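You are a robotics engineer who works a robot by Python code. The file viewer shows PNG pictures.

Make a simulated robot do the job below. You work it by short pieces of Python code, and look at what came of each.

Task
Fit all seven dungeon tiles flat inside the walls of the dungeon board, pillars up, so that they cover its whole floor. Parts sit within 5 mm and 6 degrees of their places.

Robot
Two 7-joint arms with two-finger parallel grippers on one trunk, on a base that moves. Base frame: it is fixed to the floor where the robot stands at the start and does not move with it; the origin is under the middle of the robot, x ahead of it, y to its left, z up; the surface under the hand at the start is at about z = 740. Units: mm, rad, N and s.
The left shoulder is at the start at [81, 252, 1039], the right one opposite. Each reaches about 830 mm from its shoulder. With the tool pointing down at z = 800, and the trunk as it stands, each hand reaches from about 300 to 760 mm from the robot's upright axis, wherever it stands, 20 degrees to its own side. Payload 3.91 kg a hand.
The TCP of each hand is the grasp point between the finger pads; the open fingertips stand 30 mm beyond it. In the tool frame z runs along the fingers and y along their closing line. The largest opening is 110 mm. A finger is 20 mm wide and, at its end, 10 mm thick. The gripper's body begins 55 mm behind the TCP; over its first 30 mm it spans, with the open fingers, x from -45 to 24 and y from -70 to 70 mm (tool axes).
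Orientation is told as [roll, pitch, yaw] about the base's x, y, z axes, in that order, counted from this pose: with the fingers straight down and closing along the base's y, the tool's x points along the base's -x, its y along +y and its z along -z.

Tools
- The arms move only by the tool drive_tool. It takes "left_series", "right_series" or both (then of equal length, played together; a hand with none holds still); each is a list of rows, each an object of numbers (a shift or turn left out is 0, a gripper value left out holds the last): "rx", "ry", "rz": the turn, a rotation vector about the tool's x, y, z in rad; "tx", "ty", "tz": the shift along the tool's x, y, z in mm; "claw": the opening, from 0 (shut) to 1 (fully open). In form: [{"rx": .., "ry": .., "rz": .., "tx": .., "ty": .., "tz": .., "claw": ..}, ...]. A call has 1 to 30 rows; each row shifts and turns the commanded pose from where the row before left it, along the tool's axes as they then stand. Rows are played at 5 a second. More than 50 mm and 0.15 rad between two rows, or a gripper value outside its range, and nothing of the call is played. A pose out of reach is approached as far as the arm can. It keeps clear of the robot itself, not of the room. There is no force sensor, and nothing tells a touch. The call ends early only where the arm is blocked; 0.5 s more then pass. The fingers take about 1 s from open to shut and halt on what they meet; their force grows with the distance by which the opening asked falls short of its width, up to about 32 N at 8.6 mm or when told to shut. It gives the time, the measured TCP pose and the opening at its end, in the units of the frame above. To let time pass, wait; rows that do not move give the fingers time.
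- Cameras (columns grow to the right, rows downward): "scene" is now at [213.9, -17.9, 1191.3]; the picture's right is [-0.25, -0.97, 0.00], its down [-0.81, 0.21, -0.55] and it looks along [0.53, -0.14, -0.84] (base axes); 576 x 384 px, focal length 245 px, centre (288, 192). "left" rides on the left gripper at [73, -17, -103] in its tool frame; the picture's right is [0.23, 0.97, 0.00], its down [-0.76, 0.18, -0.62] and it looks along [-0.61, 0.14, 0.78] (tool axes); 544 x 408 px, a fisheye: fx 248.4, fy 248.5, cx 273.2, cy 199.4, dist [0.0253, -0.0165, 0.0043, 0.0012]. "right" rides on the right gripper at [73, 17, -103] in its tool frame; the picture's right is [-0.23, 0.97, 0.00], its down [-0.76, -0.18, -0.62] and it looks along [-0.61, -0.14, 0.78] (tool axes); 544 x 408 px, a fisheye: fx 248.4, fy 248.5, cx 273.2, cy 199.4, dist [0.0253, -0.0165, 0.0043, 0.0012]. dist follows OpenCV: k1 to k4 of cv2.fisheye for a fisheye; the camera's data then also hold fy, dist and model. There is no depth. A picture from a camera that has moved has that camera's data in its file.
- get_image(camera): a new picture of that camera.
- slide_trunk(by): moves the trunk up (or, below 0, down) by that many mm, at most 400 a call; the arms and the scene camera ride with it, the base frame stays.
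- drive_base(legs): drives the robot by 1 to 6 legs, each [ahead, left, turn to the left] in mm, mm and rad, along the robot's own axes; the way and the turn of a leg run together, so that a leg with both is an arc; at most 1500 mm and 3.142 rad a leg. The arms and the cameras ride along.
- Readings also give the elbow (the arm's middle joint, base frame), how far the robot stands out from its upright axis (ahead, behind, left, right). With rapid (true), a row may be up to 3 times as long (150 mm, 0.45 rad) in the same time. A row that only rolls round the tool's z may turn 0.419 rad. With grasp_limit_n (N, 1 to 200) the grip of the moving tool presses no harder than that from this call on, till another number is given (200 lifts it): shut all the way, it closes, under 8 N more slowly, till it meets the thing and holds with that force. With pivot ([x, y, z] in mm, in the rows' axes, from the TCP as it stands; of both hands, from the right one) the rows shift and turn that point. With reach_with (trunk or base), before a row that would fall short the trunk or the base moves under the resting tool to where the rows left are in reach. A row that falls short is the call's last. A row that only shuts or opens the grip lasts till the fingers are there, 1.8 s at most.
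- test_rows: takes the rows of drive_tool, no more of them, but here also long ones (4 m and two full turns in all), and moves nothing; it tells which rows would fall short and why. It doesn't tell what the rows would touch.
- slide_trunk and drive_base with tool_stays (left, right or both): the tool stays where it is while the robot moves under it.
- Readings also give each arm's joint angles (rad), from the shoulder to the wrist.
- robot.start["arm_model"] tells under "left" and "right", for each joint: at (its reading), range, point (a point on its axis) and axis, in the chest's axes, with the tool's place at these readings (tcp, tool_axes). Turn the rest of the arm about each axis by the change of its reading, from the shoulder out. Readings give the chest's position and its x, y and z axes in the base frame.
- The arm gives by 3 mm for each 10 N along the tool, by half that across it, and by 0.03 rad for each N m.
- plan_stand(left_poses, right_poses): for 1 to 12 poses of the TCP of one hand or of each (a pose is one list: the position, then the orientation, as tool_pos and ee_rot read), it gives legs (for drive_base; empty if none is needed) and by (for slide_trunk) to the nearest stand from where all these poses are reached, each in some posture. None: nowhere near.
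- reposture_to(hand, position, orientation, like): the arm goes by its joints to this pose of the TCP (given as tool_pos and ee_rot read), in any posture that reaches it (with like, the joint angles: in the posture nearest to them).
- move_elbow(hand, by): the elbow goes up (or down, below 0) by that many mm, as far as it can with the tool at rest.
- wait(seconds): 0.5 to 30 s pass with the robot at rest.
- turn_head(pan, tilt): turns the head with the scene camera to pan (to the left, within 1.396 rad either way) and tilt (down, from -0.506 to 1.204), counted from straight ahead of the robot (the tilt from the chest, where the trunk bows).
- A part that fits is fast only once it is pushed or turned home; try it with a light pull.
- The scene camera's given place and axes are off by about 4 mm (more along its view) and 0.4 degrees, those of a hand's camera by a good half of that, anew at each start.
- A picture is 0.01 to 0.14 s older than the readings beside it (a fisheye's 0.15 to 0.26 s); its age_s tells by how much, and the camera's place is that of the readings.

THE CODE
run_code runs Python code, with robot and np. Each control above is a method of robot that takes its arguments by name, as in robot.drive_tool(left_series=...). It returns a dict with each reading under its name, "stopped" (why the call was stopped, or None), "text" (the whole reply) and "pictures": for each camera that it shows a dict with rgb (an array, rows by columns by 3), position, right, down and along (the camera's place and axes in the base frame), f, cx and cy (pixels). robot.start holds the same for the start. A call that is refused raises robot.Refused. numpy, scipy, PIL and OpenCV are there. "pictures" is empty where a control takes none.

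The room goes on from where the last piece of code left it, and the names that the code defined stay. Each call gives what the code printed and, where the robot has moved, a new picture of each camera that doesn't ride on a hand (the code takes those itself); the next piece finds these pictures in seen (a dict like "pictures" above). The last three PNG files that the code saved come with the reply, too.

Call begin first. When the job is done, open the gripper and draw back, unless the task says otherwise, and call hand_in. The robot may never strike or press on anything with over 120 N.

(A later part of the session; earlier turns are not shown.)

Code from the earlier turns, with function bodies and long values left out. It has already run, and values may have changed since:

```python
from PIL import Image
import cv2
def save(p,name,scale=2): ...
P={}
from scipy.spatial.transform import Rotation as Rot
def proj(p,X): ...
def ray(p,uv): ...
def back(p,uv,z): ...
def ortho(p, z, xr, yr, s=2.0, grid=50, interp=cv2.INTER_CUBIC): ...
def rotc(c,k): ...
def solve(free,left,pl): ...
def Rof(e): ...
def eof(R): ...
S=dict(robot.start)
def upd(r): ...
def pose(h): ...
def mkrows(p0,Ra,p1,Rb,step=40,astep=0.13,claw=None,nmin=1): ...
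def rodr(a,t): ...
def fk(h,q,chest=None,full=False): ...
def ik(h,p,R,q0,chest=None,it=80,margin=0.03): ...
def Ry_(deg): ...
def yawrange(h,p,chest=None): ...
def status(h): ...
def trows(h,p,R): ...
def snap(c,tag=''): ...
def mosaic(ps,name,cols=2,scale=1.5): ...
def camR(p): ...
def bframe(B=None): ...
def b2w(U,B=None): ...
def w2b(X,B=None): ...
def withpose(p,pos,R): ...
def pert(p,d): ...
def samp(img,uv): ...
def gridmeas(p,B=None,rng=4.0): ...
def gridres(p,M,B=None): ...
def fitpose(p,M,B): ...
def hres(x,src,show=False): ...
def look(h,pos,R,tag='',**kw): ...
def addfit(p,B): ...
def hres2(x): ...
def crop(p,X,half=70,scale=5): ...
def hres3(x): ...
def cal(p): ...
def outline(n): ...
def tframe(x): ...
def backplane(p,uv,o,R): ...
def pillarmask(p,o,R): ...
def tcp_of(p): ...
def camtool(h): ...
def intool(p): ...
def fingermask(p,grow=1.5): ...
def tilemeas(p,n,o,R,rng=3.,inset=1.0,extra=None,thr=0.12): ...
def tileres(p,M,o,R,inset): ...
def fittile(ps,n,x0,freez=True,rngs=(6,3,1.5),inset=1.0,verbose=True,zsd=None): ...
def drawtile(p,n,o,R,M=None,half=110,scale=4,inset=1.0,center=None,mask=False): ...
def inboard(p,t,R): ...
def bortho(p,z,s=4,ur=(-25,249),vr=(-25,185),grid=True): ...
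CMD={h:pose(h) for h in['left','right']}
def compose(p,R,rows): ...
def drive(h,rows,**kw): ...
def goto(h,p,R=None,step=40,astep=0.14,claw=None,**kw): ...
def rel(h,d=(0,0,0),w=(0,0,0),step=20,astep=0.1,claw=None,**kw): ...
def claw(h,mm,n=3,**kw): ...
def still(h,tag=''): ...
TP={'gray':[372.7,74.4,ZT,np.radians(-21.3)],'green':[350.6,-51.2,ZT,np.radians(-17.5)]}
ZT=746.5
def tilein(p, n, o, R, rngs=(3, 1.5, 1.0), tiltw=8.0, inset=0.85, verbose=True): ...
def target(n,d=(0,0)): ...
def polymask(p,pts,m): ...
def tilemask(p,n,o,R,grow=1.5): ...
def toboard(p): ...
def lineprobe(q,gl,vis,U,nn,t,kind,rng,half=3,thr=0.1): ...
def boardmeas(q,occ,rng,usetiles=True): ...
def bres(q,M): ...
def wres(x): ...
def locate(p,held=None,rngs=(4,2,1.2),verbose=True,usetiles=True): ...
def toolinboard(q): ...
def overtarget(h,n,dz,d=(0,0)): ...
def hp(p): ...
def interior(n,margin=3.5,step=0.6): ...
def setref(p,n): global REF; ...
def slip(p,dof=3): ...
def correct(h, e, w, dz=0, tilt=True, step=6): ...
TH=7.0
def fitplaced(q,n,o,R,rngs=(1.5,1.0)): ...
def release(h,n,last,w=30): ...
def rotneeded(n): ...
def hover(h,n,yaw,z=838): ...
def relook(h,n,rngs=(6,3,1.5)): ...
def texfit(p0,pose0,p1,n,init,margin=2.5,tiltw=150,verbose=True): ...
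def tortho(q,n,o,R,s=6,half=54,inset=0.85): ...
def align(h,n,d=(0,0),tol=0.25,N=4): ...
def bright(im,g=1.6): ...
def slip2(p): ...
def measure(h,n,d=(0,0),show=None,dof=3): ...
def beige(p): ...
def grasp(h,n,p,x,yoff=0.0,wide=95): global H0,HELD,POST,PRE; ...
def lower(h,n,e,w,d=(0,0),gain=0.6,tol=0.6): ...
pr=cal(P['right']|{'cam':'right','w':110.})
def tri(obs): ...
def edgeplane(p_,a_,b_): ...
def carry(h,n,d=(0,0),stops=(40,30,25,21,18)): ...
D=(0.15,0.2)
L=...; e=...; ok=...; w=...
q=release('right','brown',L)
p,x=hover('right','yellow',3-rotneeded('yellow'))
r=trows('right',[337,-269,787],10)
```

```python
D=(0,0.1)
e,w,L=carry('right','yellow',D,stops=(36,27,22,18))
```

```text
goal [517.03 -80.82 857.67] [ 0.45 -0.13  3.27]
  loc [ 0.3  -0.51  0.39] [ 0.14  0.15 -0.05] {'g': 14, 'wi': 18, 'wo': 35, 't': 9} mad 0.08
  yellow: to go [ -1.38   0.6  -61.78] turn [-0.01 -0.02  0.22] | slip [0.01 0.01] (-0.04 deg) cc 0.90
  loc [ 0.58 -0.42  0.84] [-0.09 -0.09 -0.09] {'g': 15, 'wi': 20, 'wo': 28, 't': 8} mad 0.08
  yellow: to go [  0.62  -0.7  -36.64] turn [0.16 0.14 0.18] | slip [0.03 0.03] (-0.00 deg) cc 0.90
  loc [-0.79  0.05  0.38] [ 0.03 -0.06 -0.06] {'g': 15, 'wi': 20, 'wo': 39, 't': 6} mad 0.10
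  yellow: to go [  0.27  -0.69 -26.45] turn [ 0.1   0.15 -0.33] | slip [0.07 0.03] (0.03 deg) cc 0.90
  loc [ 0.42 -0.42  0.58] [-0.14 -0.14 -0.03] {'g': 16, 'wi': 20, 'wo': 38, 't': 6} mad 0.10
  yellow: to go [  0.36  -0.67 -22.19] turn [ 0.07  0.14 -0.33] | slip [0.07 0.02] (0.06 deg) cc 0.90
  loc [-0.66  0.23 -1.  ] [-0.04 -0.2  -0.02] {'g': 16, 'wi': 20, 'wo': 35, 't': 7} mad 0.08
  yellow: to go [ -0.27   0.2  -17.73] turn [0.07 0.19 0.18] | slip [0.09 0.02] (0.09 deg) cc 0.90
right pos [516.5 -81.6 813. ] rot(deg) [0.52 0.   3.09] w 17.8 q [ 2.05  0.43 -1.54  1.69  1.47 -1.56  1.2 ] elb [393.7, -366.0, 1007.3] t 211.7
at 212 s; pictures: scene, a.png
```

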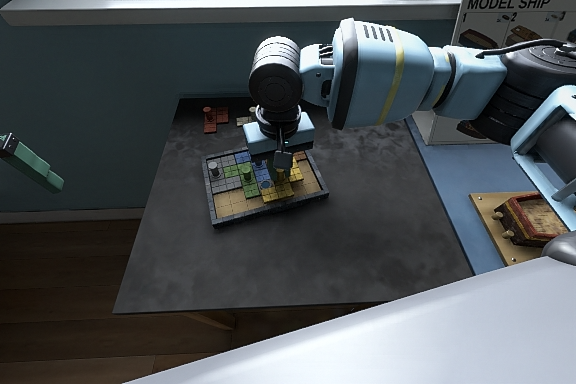

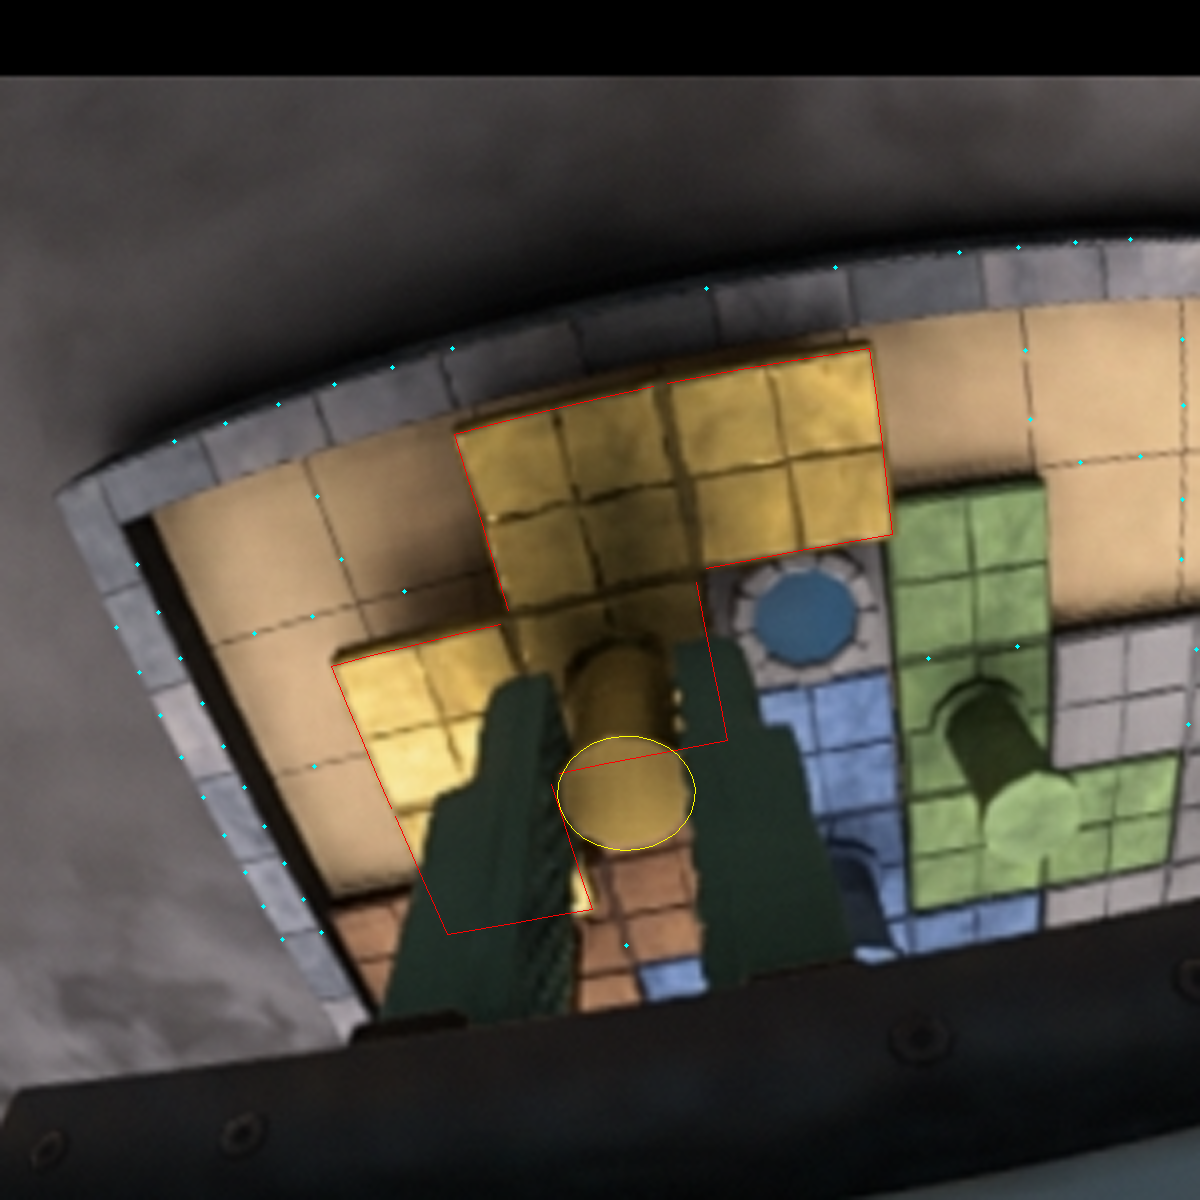

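```python
e,w,L,ok=lower('right','yellow',e,w,D); print(ok)
```

```text
loc [-1.18 -0.75  0.14] [-0.01 -0.18  0.03] {'g': 14, 'wi': 20, 'wo': 27, 't': 6} mad 0.09
  yellow: to go [ -0.24   0.25 -15.46] turn [0.06 0.15 0.13] | slip [0.08 0.03] (0.07 deg) cc 0.90
  loc [-0.15  0.07 -0.77] [-0.03 -0.17 -0.  ] {'g': 14, 'wi': 20, 'wo': 39, 't': 6} mad 0.10
  yellow: to go [ -0.26   0.23 -13.62] turn [0.07 0.13 0.19] | slip [0.08 0.03] (0.09 deg) cc 0.90
  loc [ 0.34  0.31 -0.85] [-0.01 -0.11 -0.04] {'g': 13, 'wi': 20, 'wo': 28, 't': 6} mad 0.12
  yellow: to go [  0.19  -0.62 -10.98] turn [0.06 0.15 0.18] | slip [0.06 0.03] (0.04 deg) cc 0.91
  loc [ 1.38 -1.64  0.01] [-0.15 -0.09 -0.05] {'g': 13, 'wi': 20, 'wo': 31, 't': 6} mad 0.10
  yellow: to go [ 0.14 -0.5  -8.61] turn [ 0.07  0.15 -0.34] | slip [0.05 0.04] (0.04 deg) cc 0.91
  again
  loc [-0.55  0.23  1.18] [-0.12 -0.18  0.05] {'g': 14, 'wi': 20, 'wo': 27, 't': 6} mad 0.11
  yellow: to go [  0.35  -0.59 -13.09] turn [ 0.07  0.17 -0.37] | slip [0.06 0.04] (0.05 deg) cc 0.91
  loc [ 0.58 -1.04 -0.65] [-0.07 -0.18 -0.05] {'g': 13, 'wi': 20, 'wo': 31, 't': 6} mad 0.10
  yellow: to go [ -0.27   0.27 -10.97] turn [0.07 0.13 0.15] | slip [0.06 0.05] (0.01 deg) cc 0.91
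  loc [0.53 0.01 0.78] [-0.18 -0.05 -0.07] {'g': 13, 'wi': 20, 'wo': 40, 't': 7} mad 0.08
  yellow: to go [-0.41  0.31 -8.57] turn [0.22 0.08 0.19] | slip [0.06 0.05] (0.01 deg) cc 0.91
  loc [ 0.48  0.05 -0.12] [-0.16 -0.09 -0.08] {'g': 13, 'wi': 20, 'wo': 35, 't': 7} mad 0.08
  yellow: to go [-0.26  0.3  -4.42] turn [0.19 0.09 0.19] | slip [0.05 0.04] (-0.01 deg) cc 0.91
  loc [ 0.34  0.7  -0.17] [-0.07 -0.25 -0.06] {'g': 13, 'wi': 20, 'wo': 34, 't': 6} mad 0.10
  yellow: to go [-0.27  0.21 -0.47] turn [ 0.09  0.3  -0.43] | slip [ 0.23 -0.09] (-0.04 deg) cc 0.89
right pos [518.6 -80.4 795.5] rot(deg) [ 0.29 -0.11  3.61] w 17.8 q [ 2.01  0.43 -1.55  1.68  1.44 -1.54  1.19] elb [391.2, -363.8, 997.6] t 221.6
True
at 222 s; pictures: scene, a.png
```

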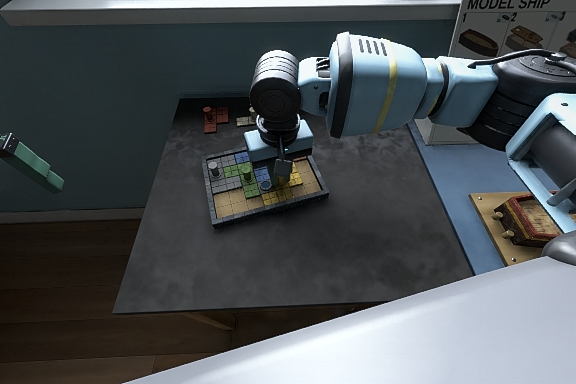

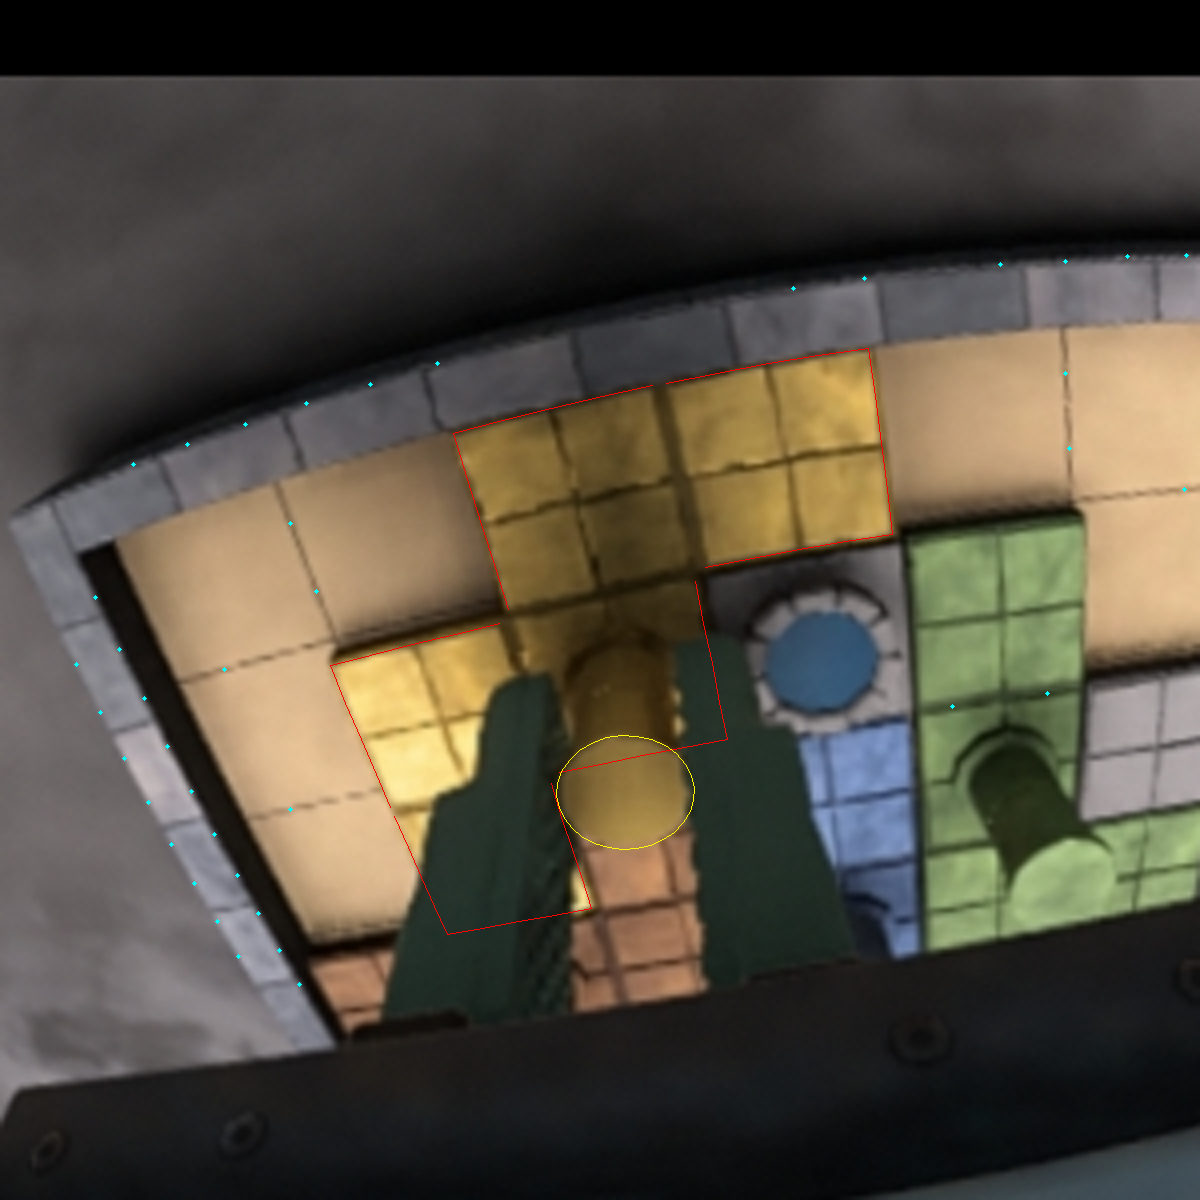

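```python
q=release('right','yellow',L); status('right')
Image.fromarray(bright(bortho(q,TH),1.3)).save('a.png')
goto('right',[470,-100,920],90,claw=1.0); goto('right',[400,-100,920],175); pb=still('right'); status('right'); save(pb,'b.png')
```

```text
loc [ 0.98 -1.07 -0.58] [ 0.22 -0.08 -0.13] {'g': 12, 'wi': 17, 'wo': 28, 't': 0} mad 0.07
  yellow lies off by [0.23 0.46 0.  ] 0.60 deg n 52
right pos [516.8 -81.  855.8] rot(deg) [ 0.46 -0.06  3.72] w 59.9 q [ 2.11  0.43 -1.5   1.7   1.54 -1.62  1.2 ] elb [395.9, -364.9, 1030.3] t 226.4
right pos [398.8 -98.8 919.1] rot(deg) [  0.23  -0.06 174.75] w 109.8 q [ 2.15  0.55 -1.33  2.14  1.7  -1.77 -1.44] elb [379.1, -400.4, 1045.0] t 232.1
at 232 s; pictures: scene, a.png, b.png
```

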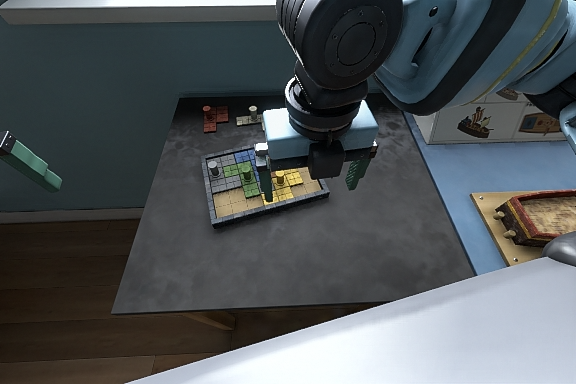

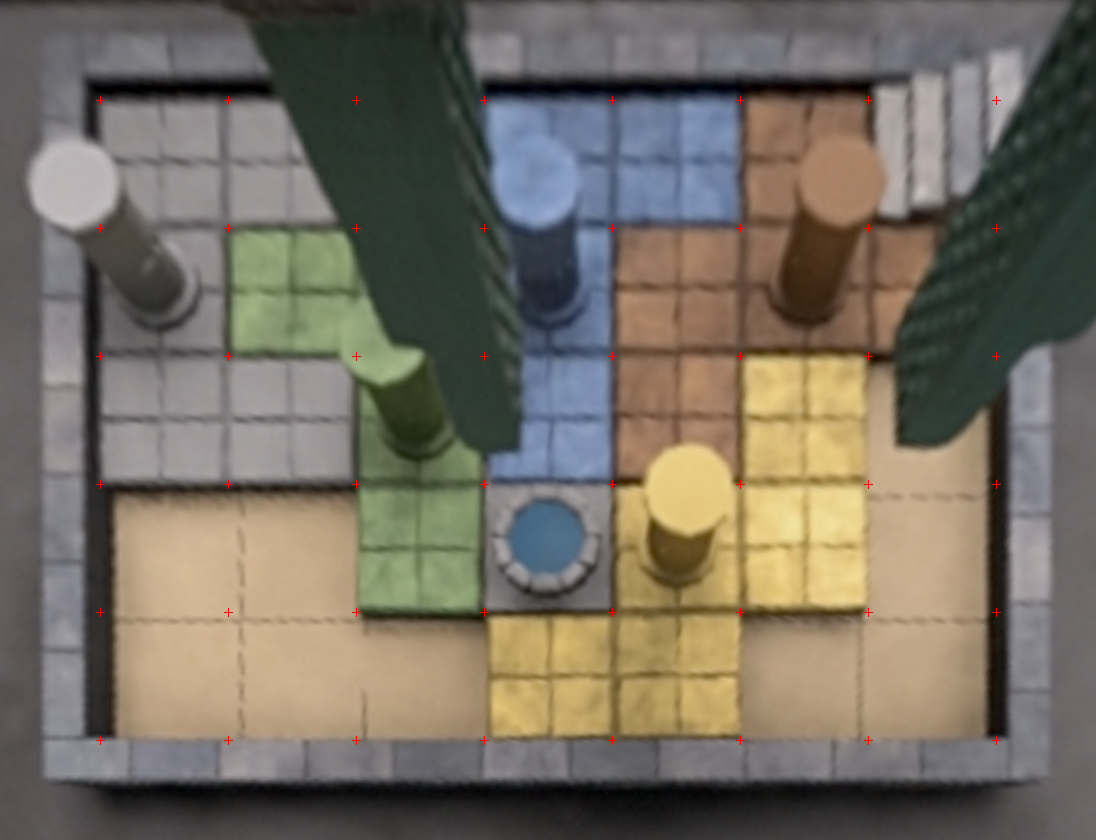

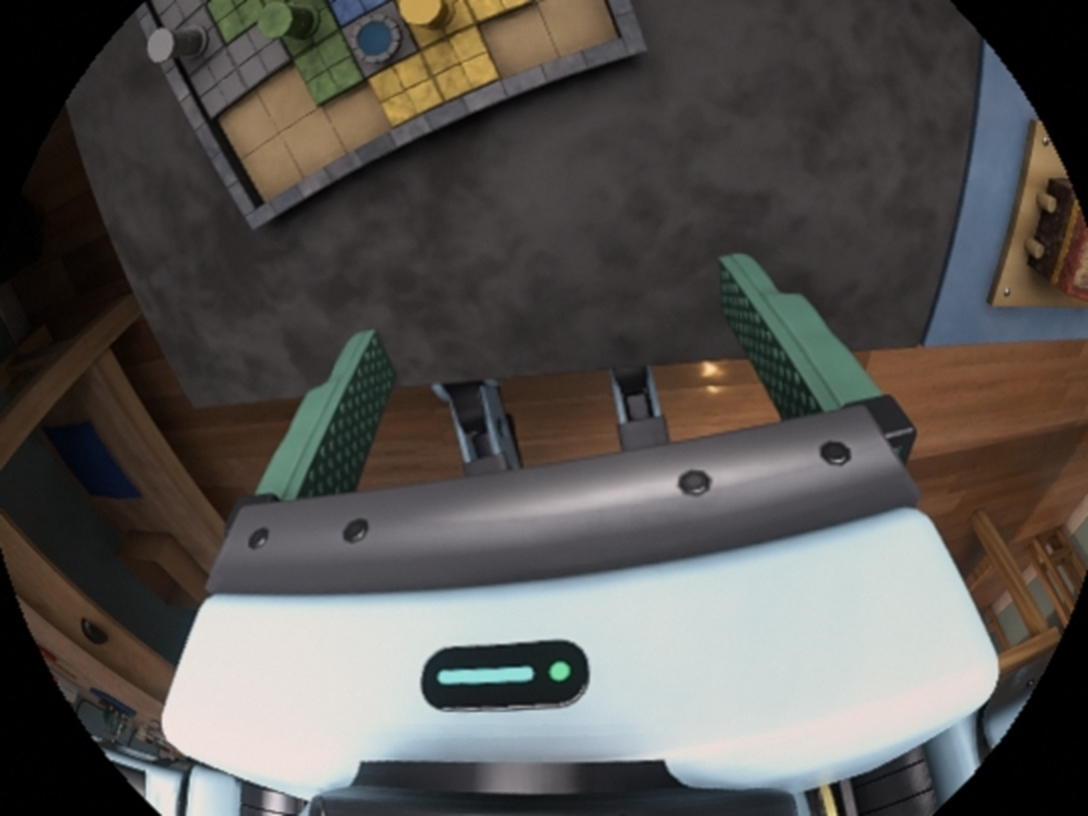

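```python
goto('right',[440,-200,930],90); goto('right',[430,-300,950],0)
CMD['left']=pose('left')
print(trows('left',[340,400,900],-125)['text'])
goto('left',[380,380,930],-60); goto('left',[340,400,900],-125); pb2=still('left'); status('left'); save(pb2,'b.png'); print(S['text'])
```

```text
every row is in reach
left pos [338.7 401.4 900.1] rot(deg) [   0.06    0.   -124.96] w 109.5 q [ 2.08  1.61 -1.31  2.35  1.7  -1.7  -1.43] elb [96.3, 584.7, 1045.7] t 242.4
t: 242.4
left_tool_pos: [338.7, 401.4, 900.1]
left_ee_rot: [0.001, 0.0, -2.181]
left_width: 109.5
left_joint angles: [2.082, 1.613, -1.312, 2.353, 1.702, -1.696, -1.431]
left_elbow: [96.3, 584.7, 1045.7]
right_tool_pos: [429.5, -298.9, 950.0]
right_ee_rot: [-0.005, 0.003, 0.0]
right_width: 109.8
right_joint angles: [2.276, 1.121, -1.384, 2.117, 1.773, -1.798, 1.023]
right_elbow: [250.4, -539.9, 1067.6]
trunk travel left (down, up): [-302.0, 213.0]
robot x, y, heading: [2.1, 1.1, -0.002]
stands out: [481.0, 315.0, 654.0, 609.0]
chest position: [64.0, -0.5, 1051.1]
chest axes: [[0.8336, 0.0, -0.5524], [0.0, 1.0, 0.0], [0.5524, 0.0, 0.8336]]
head pan, tilt: [-0.255, 0.99]
at 242 s; pictures: scene, b.png
```

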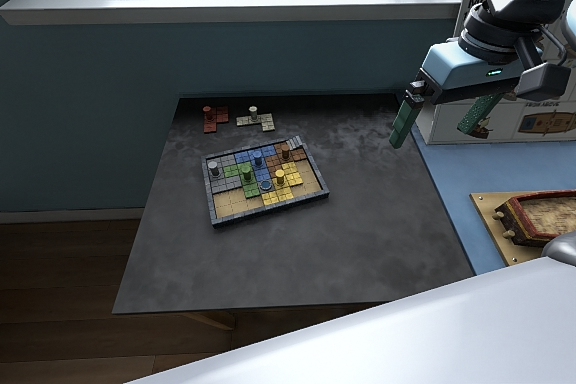

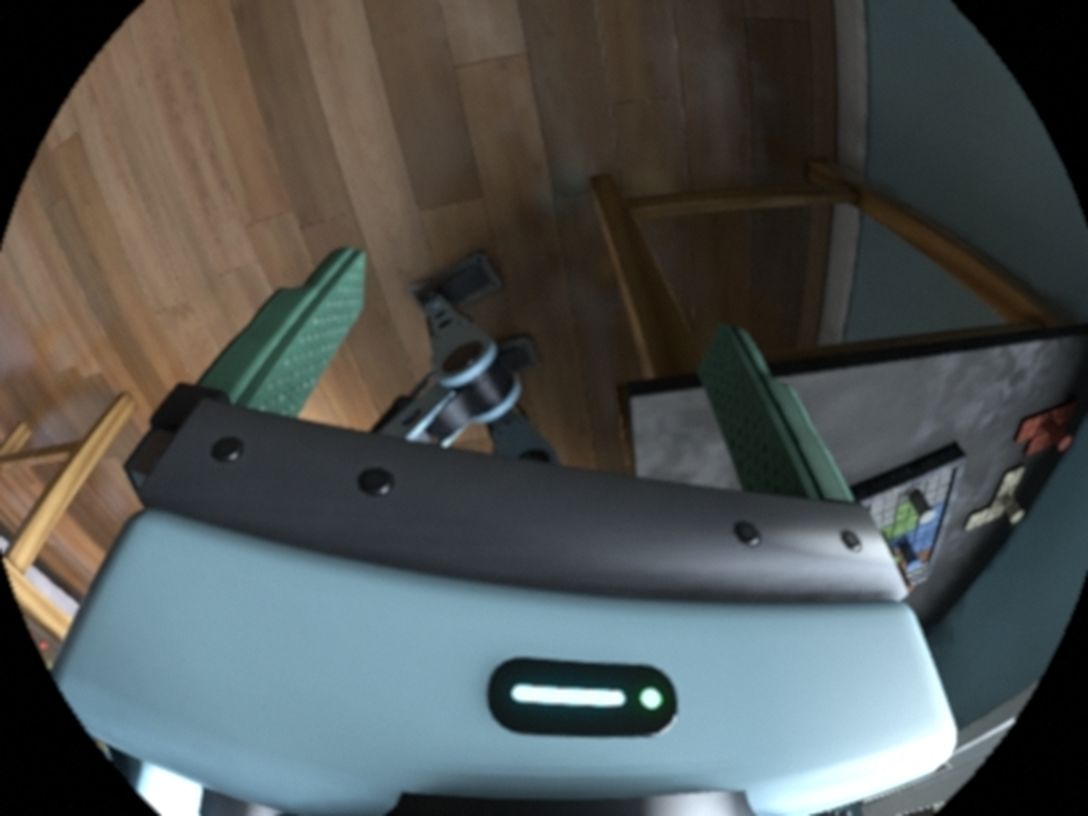

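```python
def ony(p_,uv,y):
    d=ray(p_,np.array(uv,float)); return p_['position']+d*(y-p_['position'][1])/d[1]
print('table leg foot',back(pb2,np.array([[300,89.],[408,82]]),0))
print('left toe',back(pb2,np.array([[243,127.],[251,143]]),10),'right toe',back(pb2,np.array([[265,168.],[269,181]]),10),'heel',back(pb2,np.array([206,146.]),10))
print('knee cap centre',ony(pb2,(233,181),170),ony(pb2,(233,181),150),'front',ony(pb2,(258,192),110))
print('stretcher',ony(pb2,(316,103),187))
print('table corners',back(pb,np.array([[97,203.],[462,172]]),740))
def chestat(dx,dy,th):
    Rz=Rot.from_euler('z',np.radians(th)).as_matrix(); return Rz@np.array([63.8,0,1050])+[dx+2,dy+1,0],Rz@np.array(robot.start['chest axes']).T
qL=[2.2,0.3,-1.6,1.3,1.6,-1.5,1.]
for dx,dy,th in[(0,0,-30),(0,0,-35),(40,0,-25),(60,0,-20),(70,0,-20),(60,0,-25),(75,0,-15),(90,-10,-15)]:
    ch=chestat(dx,dy,th); out=[]
    for pos,yaw in[([772,50,787],-96),([772,50,860],-96),([742,-64,787],86),([742,-64,860],86),([480,13,795],3),([520,-145,795],3)]:
        q0=np.array(qL); q0[6]=1+np.radians(yaw-th); q_,ok=ik('left',np.array(pos,float),Ry_(yaw),q0,ch); out.append('%s q4 %.2f q2 %.2f q7 %.1f'%(ok,q_[3],q_[1],q_[6]))
    print(dx,dy,th,out)
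```

```text
table leg foot [[381.76 209.84   0.  ]
 [844.49 104.51   0.  ]]
left toe [[102.14 146.37  10.  ]
 [102.07  63.69  10.  ]] right toe [[ 108.61  -78.66   10.  ]
 [  97.78 -153.52   10.  ]] heel [-91.32 131.79  10.  ]
knee cap centre [135.95 170.   470.04] [120.36 150.   434.23] front [180.61 110.   466.23]
stretcher [414.68 187.   167.92]
table corners [[ 346.23  247.36  740.  ]
 [ 210.86 -368.27  740.  ]]
0 0 -30 ['True q4 0.99 q2 0.77 q7 -0.9', 'True q4 1.01 q2 0.79 q7 -0.9', 'True q4 0.93 q2 0.55 q7 2.4', 'True q4 0.95 q2 0.56 q7 2.4', 'True q4 2.25 q2 1.04 q7 1.8', 'True q4 1.73 q2 0.56 q7 1.8']
0 0 -35 ['True q4 1.12 q2 0.95 q7 -0.9', 'True q4 1.15 q2 0.96 q7 -0.9', 'True q4 1.09 q2 0.73 q7 2.5', 'True q4 1.11 q2 0.74 q7 2.5', 'True q4 2.32 q2 1.19 q7 1.8', 'True q4 1.83 q2 0.70 q7 1.8']
40 0 -25 ['True q4 1.13 q2 0.72 q7 -0.8', 'True q4 1.15 q2 0.73 q7 -0.8', 'True q4 1.04 q2 0.47 q7 2.5', 'True q4 1.07 q2 0.49 q7 2.5', 'True q4 2.29 q2 0.89 q7 1.9', 'True q4 1.75 q2 0.42 q7 1.8']
60 0 -20 ['True q4 1.12 q2 0.60 q7 -0.8', 'True q4 1.14 q2 0.61 q7 -0.8', 'True q4 1.01 q2 0.34 q7 2.5', 'True q4 1.03 q2 0.36 q7 2.5', 'True q4 2.26 q2 0.75 q7 1.9', 'True q4 1.71 q2 0.29 q7 1.8']
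70 0 -20 ['True q4 1.18 q2 0.62 q7 -0.8', 'True q4 1.20 q2 0.64 q7 -0.8', 'True q4 1.07 q2 0.37 q7 2.6', 'True q4 1.10 q2 0.38 q7 2.6', 'True q4 2.29 q2 0.74 q7 2.0', 'True q4 1.74 q2 0.28 q7 1.9']
60 0 -25 ['True q4 1.25 q2 0.77 q7 -0.7', 'True q4 1.28 q2 0.78 q7 -0.7', 'True q4 1.17 q2 0.52 q7 2.6', 'True q4 1.19 q2 0.53 q7 2.6', 'True q4 2.34 q2 0.87 q7 2.0', 'True q4 1.81 q2 0.41 q7 1.9']
75 0 -15 ['True q4 1.07 q2 0.47 q7 -0.8', 'True q4 1.09 q2 0.48 q7 -0.8', 'True q4 0.93 q2 0.20 q7 2.5', 'True q4 0.96 q2 0.22 q7 2.5', 'True q4 2.22 q2 0.62 q7 1.9', 'True q4 1.65 q2 0.16 q7 1.8']
90 -10 -15 ['True q4 1.18 q2 0.53 q7 -0.8', 'True q4 1.21 q2 0.54 q7 -0.8', 'True q4 1.07 q2 0.27 q7 2.6', 'True q4 1.09 q2 0.28 q7 2.6', 'True q4 2.29 q2 0.64 q7 2.0', 'True q4 1.73 q2 0.18 q7 1.9']
at 242 s; pictures: none, as the robot has not moved
```

```python
sc=snap('scene'); save({'rgb':sc['rgb'][:110]},'a.png',2)
W0=np.array([913.6,131.8,740]); W1=np.array([765.1,-495,740]); wt=(W1-W0)/np.linalg.norm(W1-W0); wn=np.array([wt[1],-wt[0],0]); wn*=-np.sign(wn[0]); print(wn)
g=sc['rgb'].astype(float).mean(-1)
for col in(60,200,330):
    print(col,g[:30,col-5:col+5].mean(1).astype(int))
    for row in(0,5,10,15,20,25):
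        d=ray(sc,np.array([col,row],float)); print('   row',row,[ (sc['position']+d*((W0+wn*k-sc['position'])@wn)/(d@wn)).round() for k in(0,40,80)])
# side views of the wall plane from the hand cameras
def wallview(p_,k=0,s=1.2):
    a_=np.arange(-150,700,1/s); z=np.arange(1150,700,-1/s); A,Z=np.meshgrid(a_,z)
    X=W0+wn*k+A[...,None]*wt+(Z-740)[...,None]*np.array([0,0,1.]); uv=proj(p_,X).astype(np.float32); im=cv2.remap(p_['rgb'],uv[...,0],uv[...,1],cv2.INTER_CUBIC); im=bright(im)
    for zz in range(750,1150,50): cv2.putText(im,'-%d'%zz,(0,int((1150-zz)*s)+4),0,0.4,(255,255,0),1)
    return im
mosaic([wallview(P['scene']),wallview(cal(P['left'])),wallview(pr)],'b.png',1,1)
```

```text
[-0.97  0.23  0.  ]
60 [165 165 166 169 168 169 172 177 125  48  57  64  64  64  64  64  64  64  64  64  64  63  64  66  53  40  43  44  45  46]
   row 0 [array([953., 297., 978.]), array([907., 278., 991.]), array([ 861.,  258., 1004.])]
   row 5 [array([954., 304., 969.]), array([909., 284., 983.]), array([863., 264., 996.])]
   row 10 [array([956., 311., 959.]), array([910., 290., 974.]), array([864., 270., 988.])]
   row 15 [array([958., 318., 950.]), array([912., 297., 965.]), array([866., 276., 980.])]
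   row 20 [array([959., 325., 940.]), array([913., 304., 956.]), array([867., 283., 971.])]
   row 25 [array([961., 333., 930.]), array([915., 311., 946.]), array([869., 289., 962.])]
200 [251 251 251 251 251 253 222  63  71  77  76  74  74  73  72  71  70  69  70  70  69  71  52  44  47  48  48  50  51  52]
   row 0 [array([884.,   5., 975.]), array([842.,   4., 989.]), array([ 801.,    2., 1002.])]
   row 5 [array([884.,   8., 966.]), array([843.,   6., 980.]), array([801.,   5., 994.])]
   row 10 [array([885.,  11., 957.]), array([843.,   9., 971.]), array([802.,   7., 986.])]
   row 15 [array([886.,  14., 947.]), array([844.,  12., 962.]), array([802.,  10., 978.])]
   row 20 [array([886.,  16., 937.]), array([845.,  14., 953.]), array([803.,  12., 969.])]
   row 25 [array([887.,  19., 927.]), array([845.,  17., 943.]), array([804.,  15., 960.])]
330 [246 246 247 249 233  99  61  73  72  70  70  69  69  69  68  68  66  67  67  69  49  42  44  44  43  47  47  48  48  47]
   row 0 [array([ 818., -271.,  973.]), array([ 781., -255.,  987.]), array([ 743., -240., 1000.])]
   row 5 [array([ 818., -272.,  964.]), array([ 780., -257.,  978.]), array([ 743., -241.,  992.])]
   row 10 [array([ 818., -274.,  954.]), array([ 780., -258.,  969.]), array([ 743., -242.,  984.])]
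   row 15 [array([ 817., -275.,  945.]), array([ 780., -259.,  960.]), array([ 743., -243.,  975.])]
   row 20 [array([ 817., -276.,  934.]), array([ 780., -260.,  950.]), array([ 742., -244.,  966.])]
   row 25 [array([ 817., -278.,  924.]), array([ 779., -262.,  941.]), array([ 742., -246.,  957.])]
at 242 s; pictures: a.png, b.png
```

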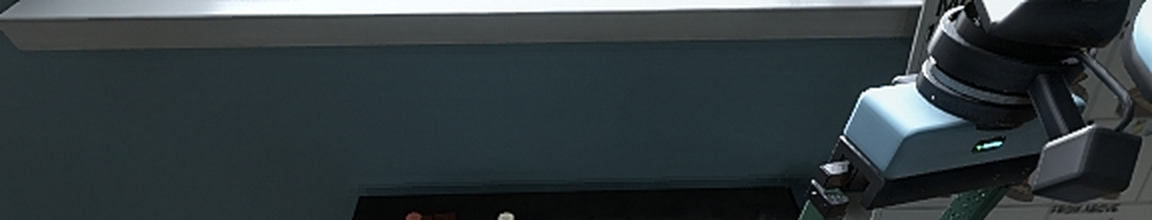

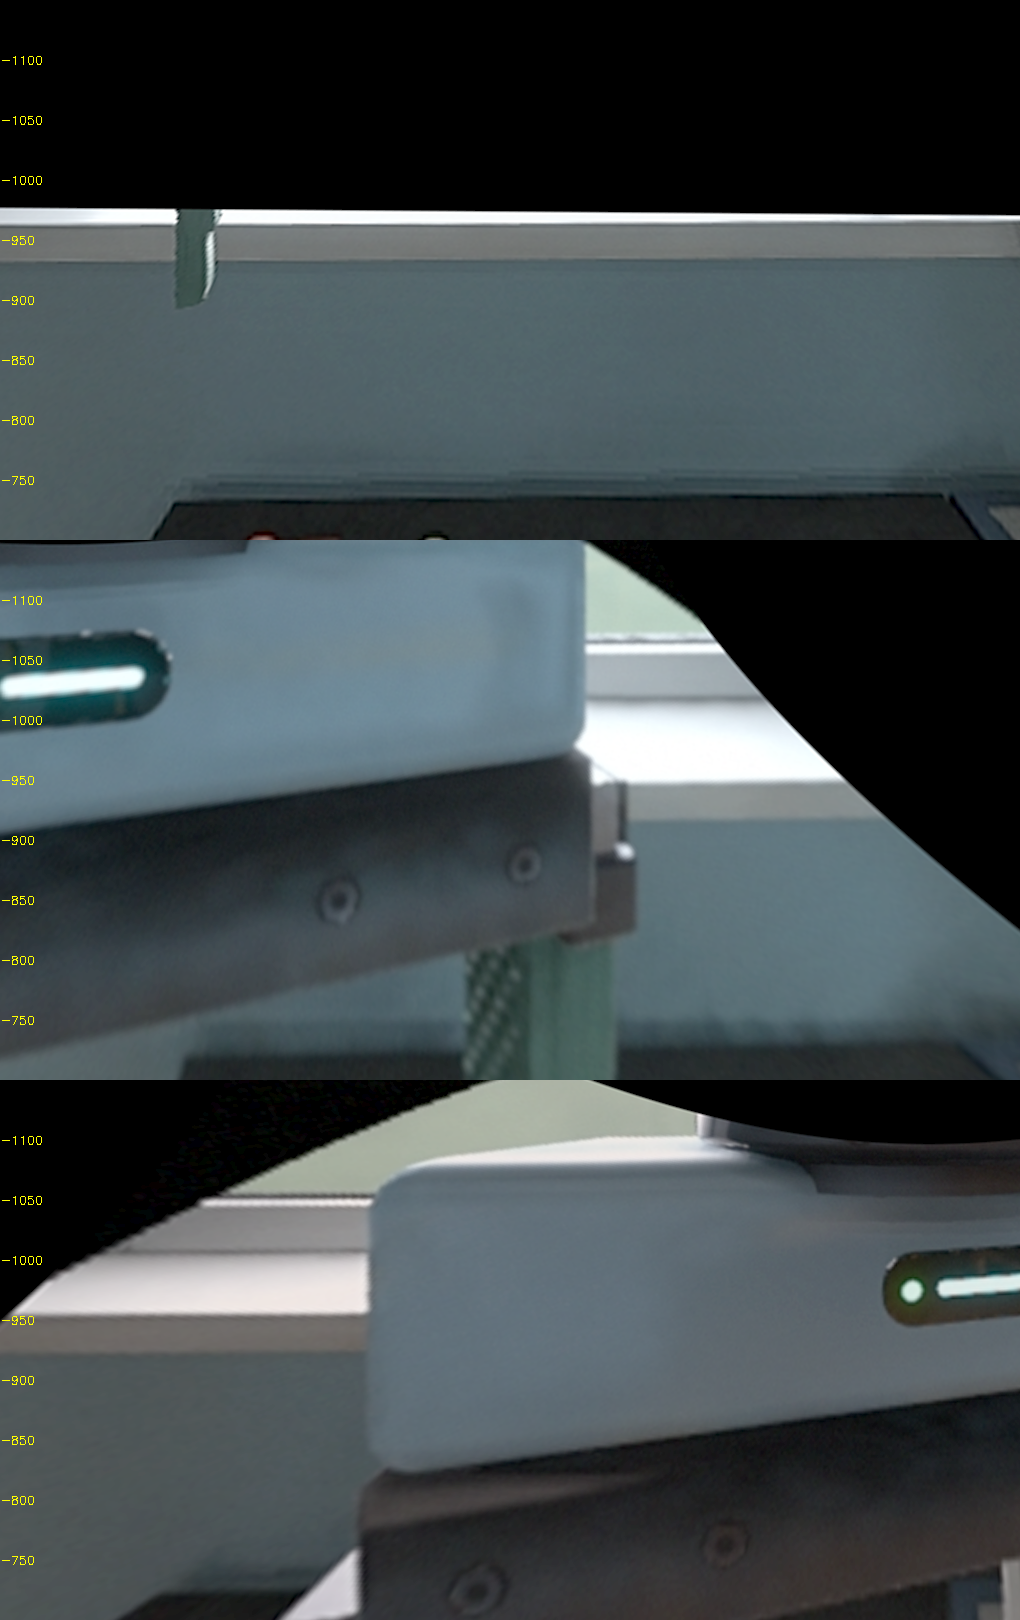

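```python
goto('left',[400,330,950],-20); goto('right',[430,-290,980],0)
r=upd(robot.drive_base(legs=[[40,0,0],[0,0,-0.436]])); print(r['text'])
CMD={h:pose(h) for h in['left','right']}
```

```text
t: 248.6
left_tool_pos: [542.3, 129.1, 950.0]
left_ee_rot: [0.005, -0.001, -0.792]
left_width: 109.5
left_joint angles: [2.065, 1.241, -1.159, 2.206, 1.749, -1.857, 0.634]
left_elbow: [469.8, 414.0, 1048.2]
right_tool_pos: [304.1, -447.4, 980.2]
right_ee_rot: [-0.005, 0.001, -0.44]
right_width: 109.8
right_joint angles: [2.232, 1.07, -1.274, 2.091, 1.801, -1.874, 1.061]
right_elbow: [49.9, -590.3, 1073.1]
trunk travel left (down, up): [-311.0, 204.0]
robot x, y, heading: [42.5, -6.5, -0.441]
stands out: [480.0, 314.0, 630.0, 602.0]
chest position: [95.9, -25.9, 1058.4]
chest axes: [[0.7582, -0.3574, -0.5453], [0.4263, 0.9046, -0.0001], [0.4933, -0.2324, 0.8382]]
head pan, tilt: [-0.255, 0.99]
at 249 s; pictures: scene
```

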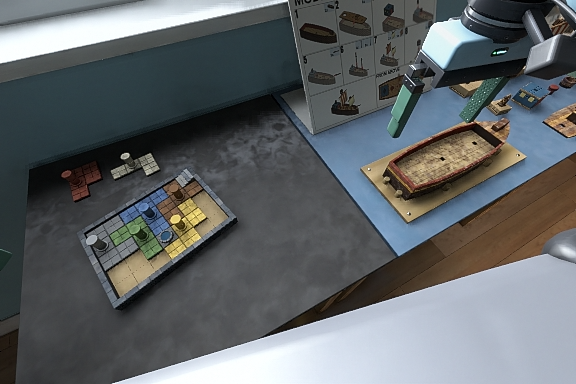

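```python
upd(robot.turn_head(pan=0.4,tilt=0.75))
goto('left',[540,-30,880],-12)
p=still('left'); status('left'); q,M=locate(p,rngs=(8,4,2,1.2)); Image.fromarray(bright(bortho(q,TH),1.3)).save('a.png')
def Rtilt(yaw,tilt): return Ry_(yaw)@Rot.from_euler('y',np.radians(tilt)).as_matrix()
print(Rtilt(-13,15)[:,2])
SV=[]
for pos,tilt in[([680,0,900],-25),([690,0,1020],-20),([640,0,860],-35)]:
    print(trows('left',pos,Rtilt(-13,tilt))['text'],Rtilt(-13,tilt)[:,2])
```

```text
left pos [539.2 -31.4 881.8] rot(deg) [ -0.11   0.29 -12.15] w 109.5 q [ 1.98  0.76 -1.28  2.01  1.54 -1.77  1.46] elb [543.2, 270.4, 1012.7] t 252.0
  loc [-0.48  0.37  0.19] [ 0.02 -0.14 -0.02] {'g': 14, 'wi': 34, 'wo': 37, 't': 23} mad 0.06
[-0.25  0.06 -0.97]
every row is in reach [ 0.41 -0.1  -0.91]
every row is in reach [ 0.33 -0.08 -0.94]
every row is in reach [ 0.56 -0.13 -0.82]
at 252 s; pictures: scene, a.png
```

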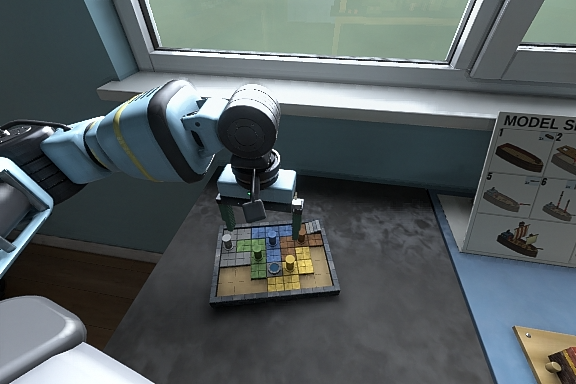

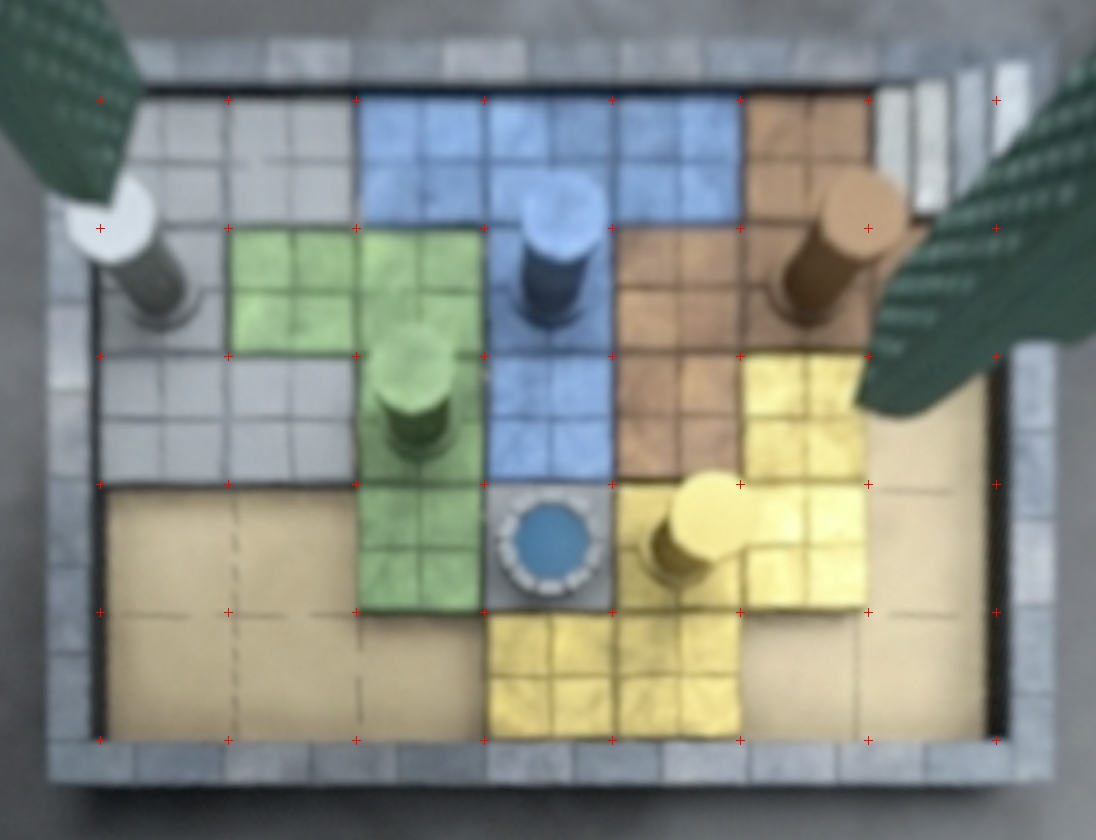

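```python
for pos,tilt in[([640,0,1000],-35),([715,0,1070],0)]:
    r=trows('left',pos,Rtilt(-13,tilt)); print(r['text'])
    if 'every row' in r['text']:
        goto('left',pos,Rtilt(-13,tilt)); SV.append(still('left')); status('left')
mosaic(SV,'a.png',2,1.4)
def wallview(p_,k=0,s=1.5):
    a_=np.arange(-50,350,1/s); z=np.arange(1080,720,-1/s); A,Z=np.meshgrid(a_,z)
    X=W0+wn*k+A[...,None]*wt+(Z-740)[...,None]*np.array([0,0,1.]); uv=proj(p_,X).astype(np.float32); im=cv2.remap(p_['rgb'],uv[...,0],uv[...,1],cv2.INTER_CUBIC); im=bright(im,1.3)
    for zz in range(740,1080,20): cv2.putText(im,'-%d'%zz,(0,int((1080-zz)*s)+4),0,0.4,(255,255,0),1)
    return im
mosaic([wallview(p_,45) for p_ in SV],'b.png',2,1)
```

```text
every row is in reach
left pos [639.5  -0.5 999.2] rot(deg) [ -0.17 -34.95 -12.95] w 109.5 q [ 2.17  0.9  -1.2   2.08  1.16 -1.76  1.27] elb [531.5, 313.1, 1052.1] t 253.9
every row is in reach
left pos [ 715.7   -0.3 1070.4] rot(deg) [  0.06  -0.11 -13.06] w 109.5 q [ 2.48  0.59 -1.44  1.11  1.68 -1.97  0.77] elb [537.8, 220.6, 1135.1] t 255.9
at 256 s; pictures: scene, a.png, b.png
```

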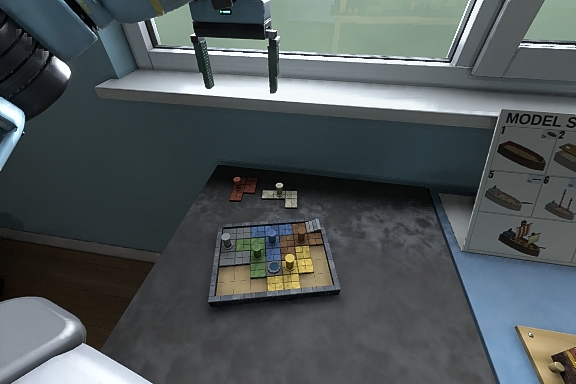

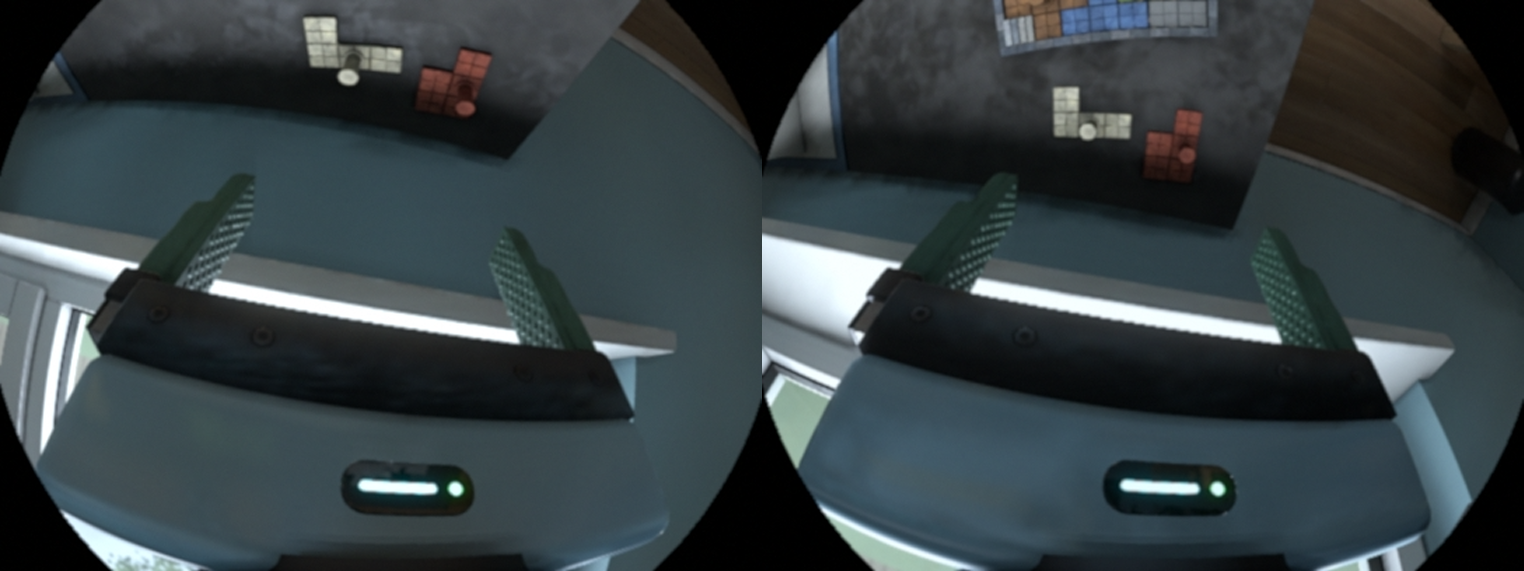

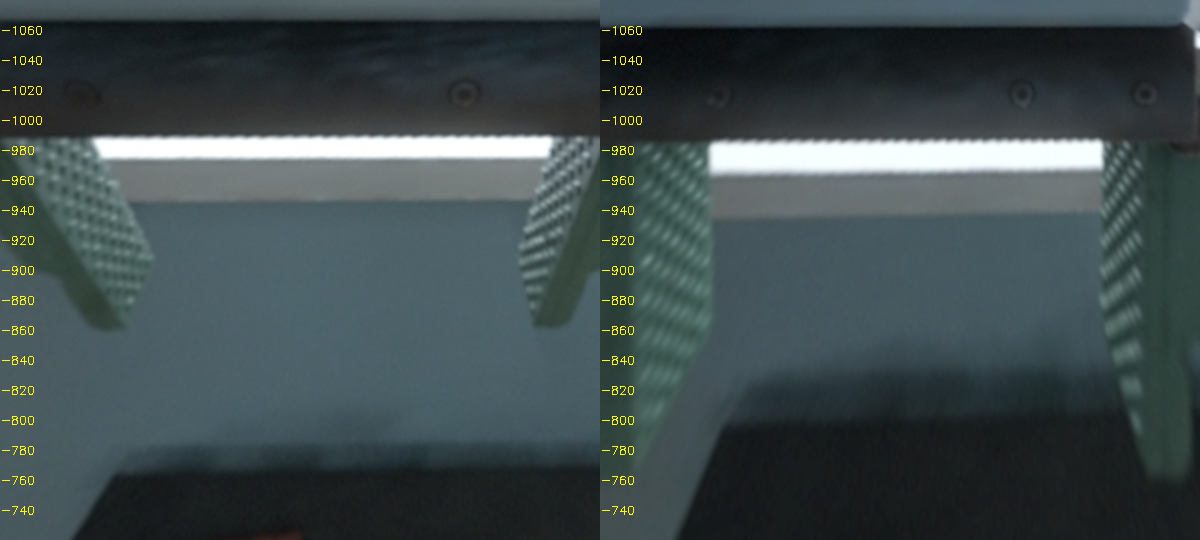

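```python
RT=Rtilt(-13,-18)
def tiltpose(n,dz=0):
    return np.array([TP[n][0],TP[n][1],ZT+23+dz])-RT@np.array([0,0,20.])
for n in('red','white'):
    x,Ms=fittile(SV,n,TP[n],freez=False,inset=0.85); TP[n]=x[:4].copy()
print(tiltpose('red'))
goto('left',[640,40,1000],RT); goto('left',[650,70,865],RT,claw=50/110)
print(trows('left',tiltpose('red'),RT)['text'])
goto('left',tiltpose('red',45)+wn*40,RT,step=20); goto('left',tiltpose('red',45),RT,step=15)
p,x=relook('left','red')
```

```text
red xyz [771.67  48.88 746.49] yaw -5.94 inset 0.97 n [38, 33] mad 0.27
white xyz [742.3  -65.19 746.49] yaw -4.04 inset 0.37 n [42, 37] mad 0.32
[765.65  50.27 788.52]
every row is in reach
left pos [764.1  49.3 832.5] rot(deg) [  0.06 -18.05 -12.83] w 49.4 q [ 2.18  0.9  -1.66  1.52  1.34 -1.29  0.88] elb [531.0, 317.4, 1035.3] t 261.5
red xyz [770.83  48.95 746.86] yaw -5.90 inset 1.10 n [44] mad 0.13
  tcp [764.26  48.85 832.7 ] pillar in tool [20.46  1.59 83.61]
at 262 s; pictures: scene, a.png
```

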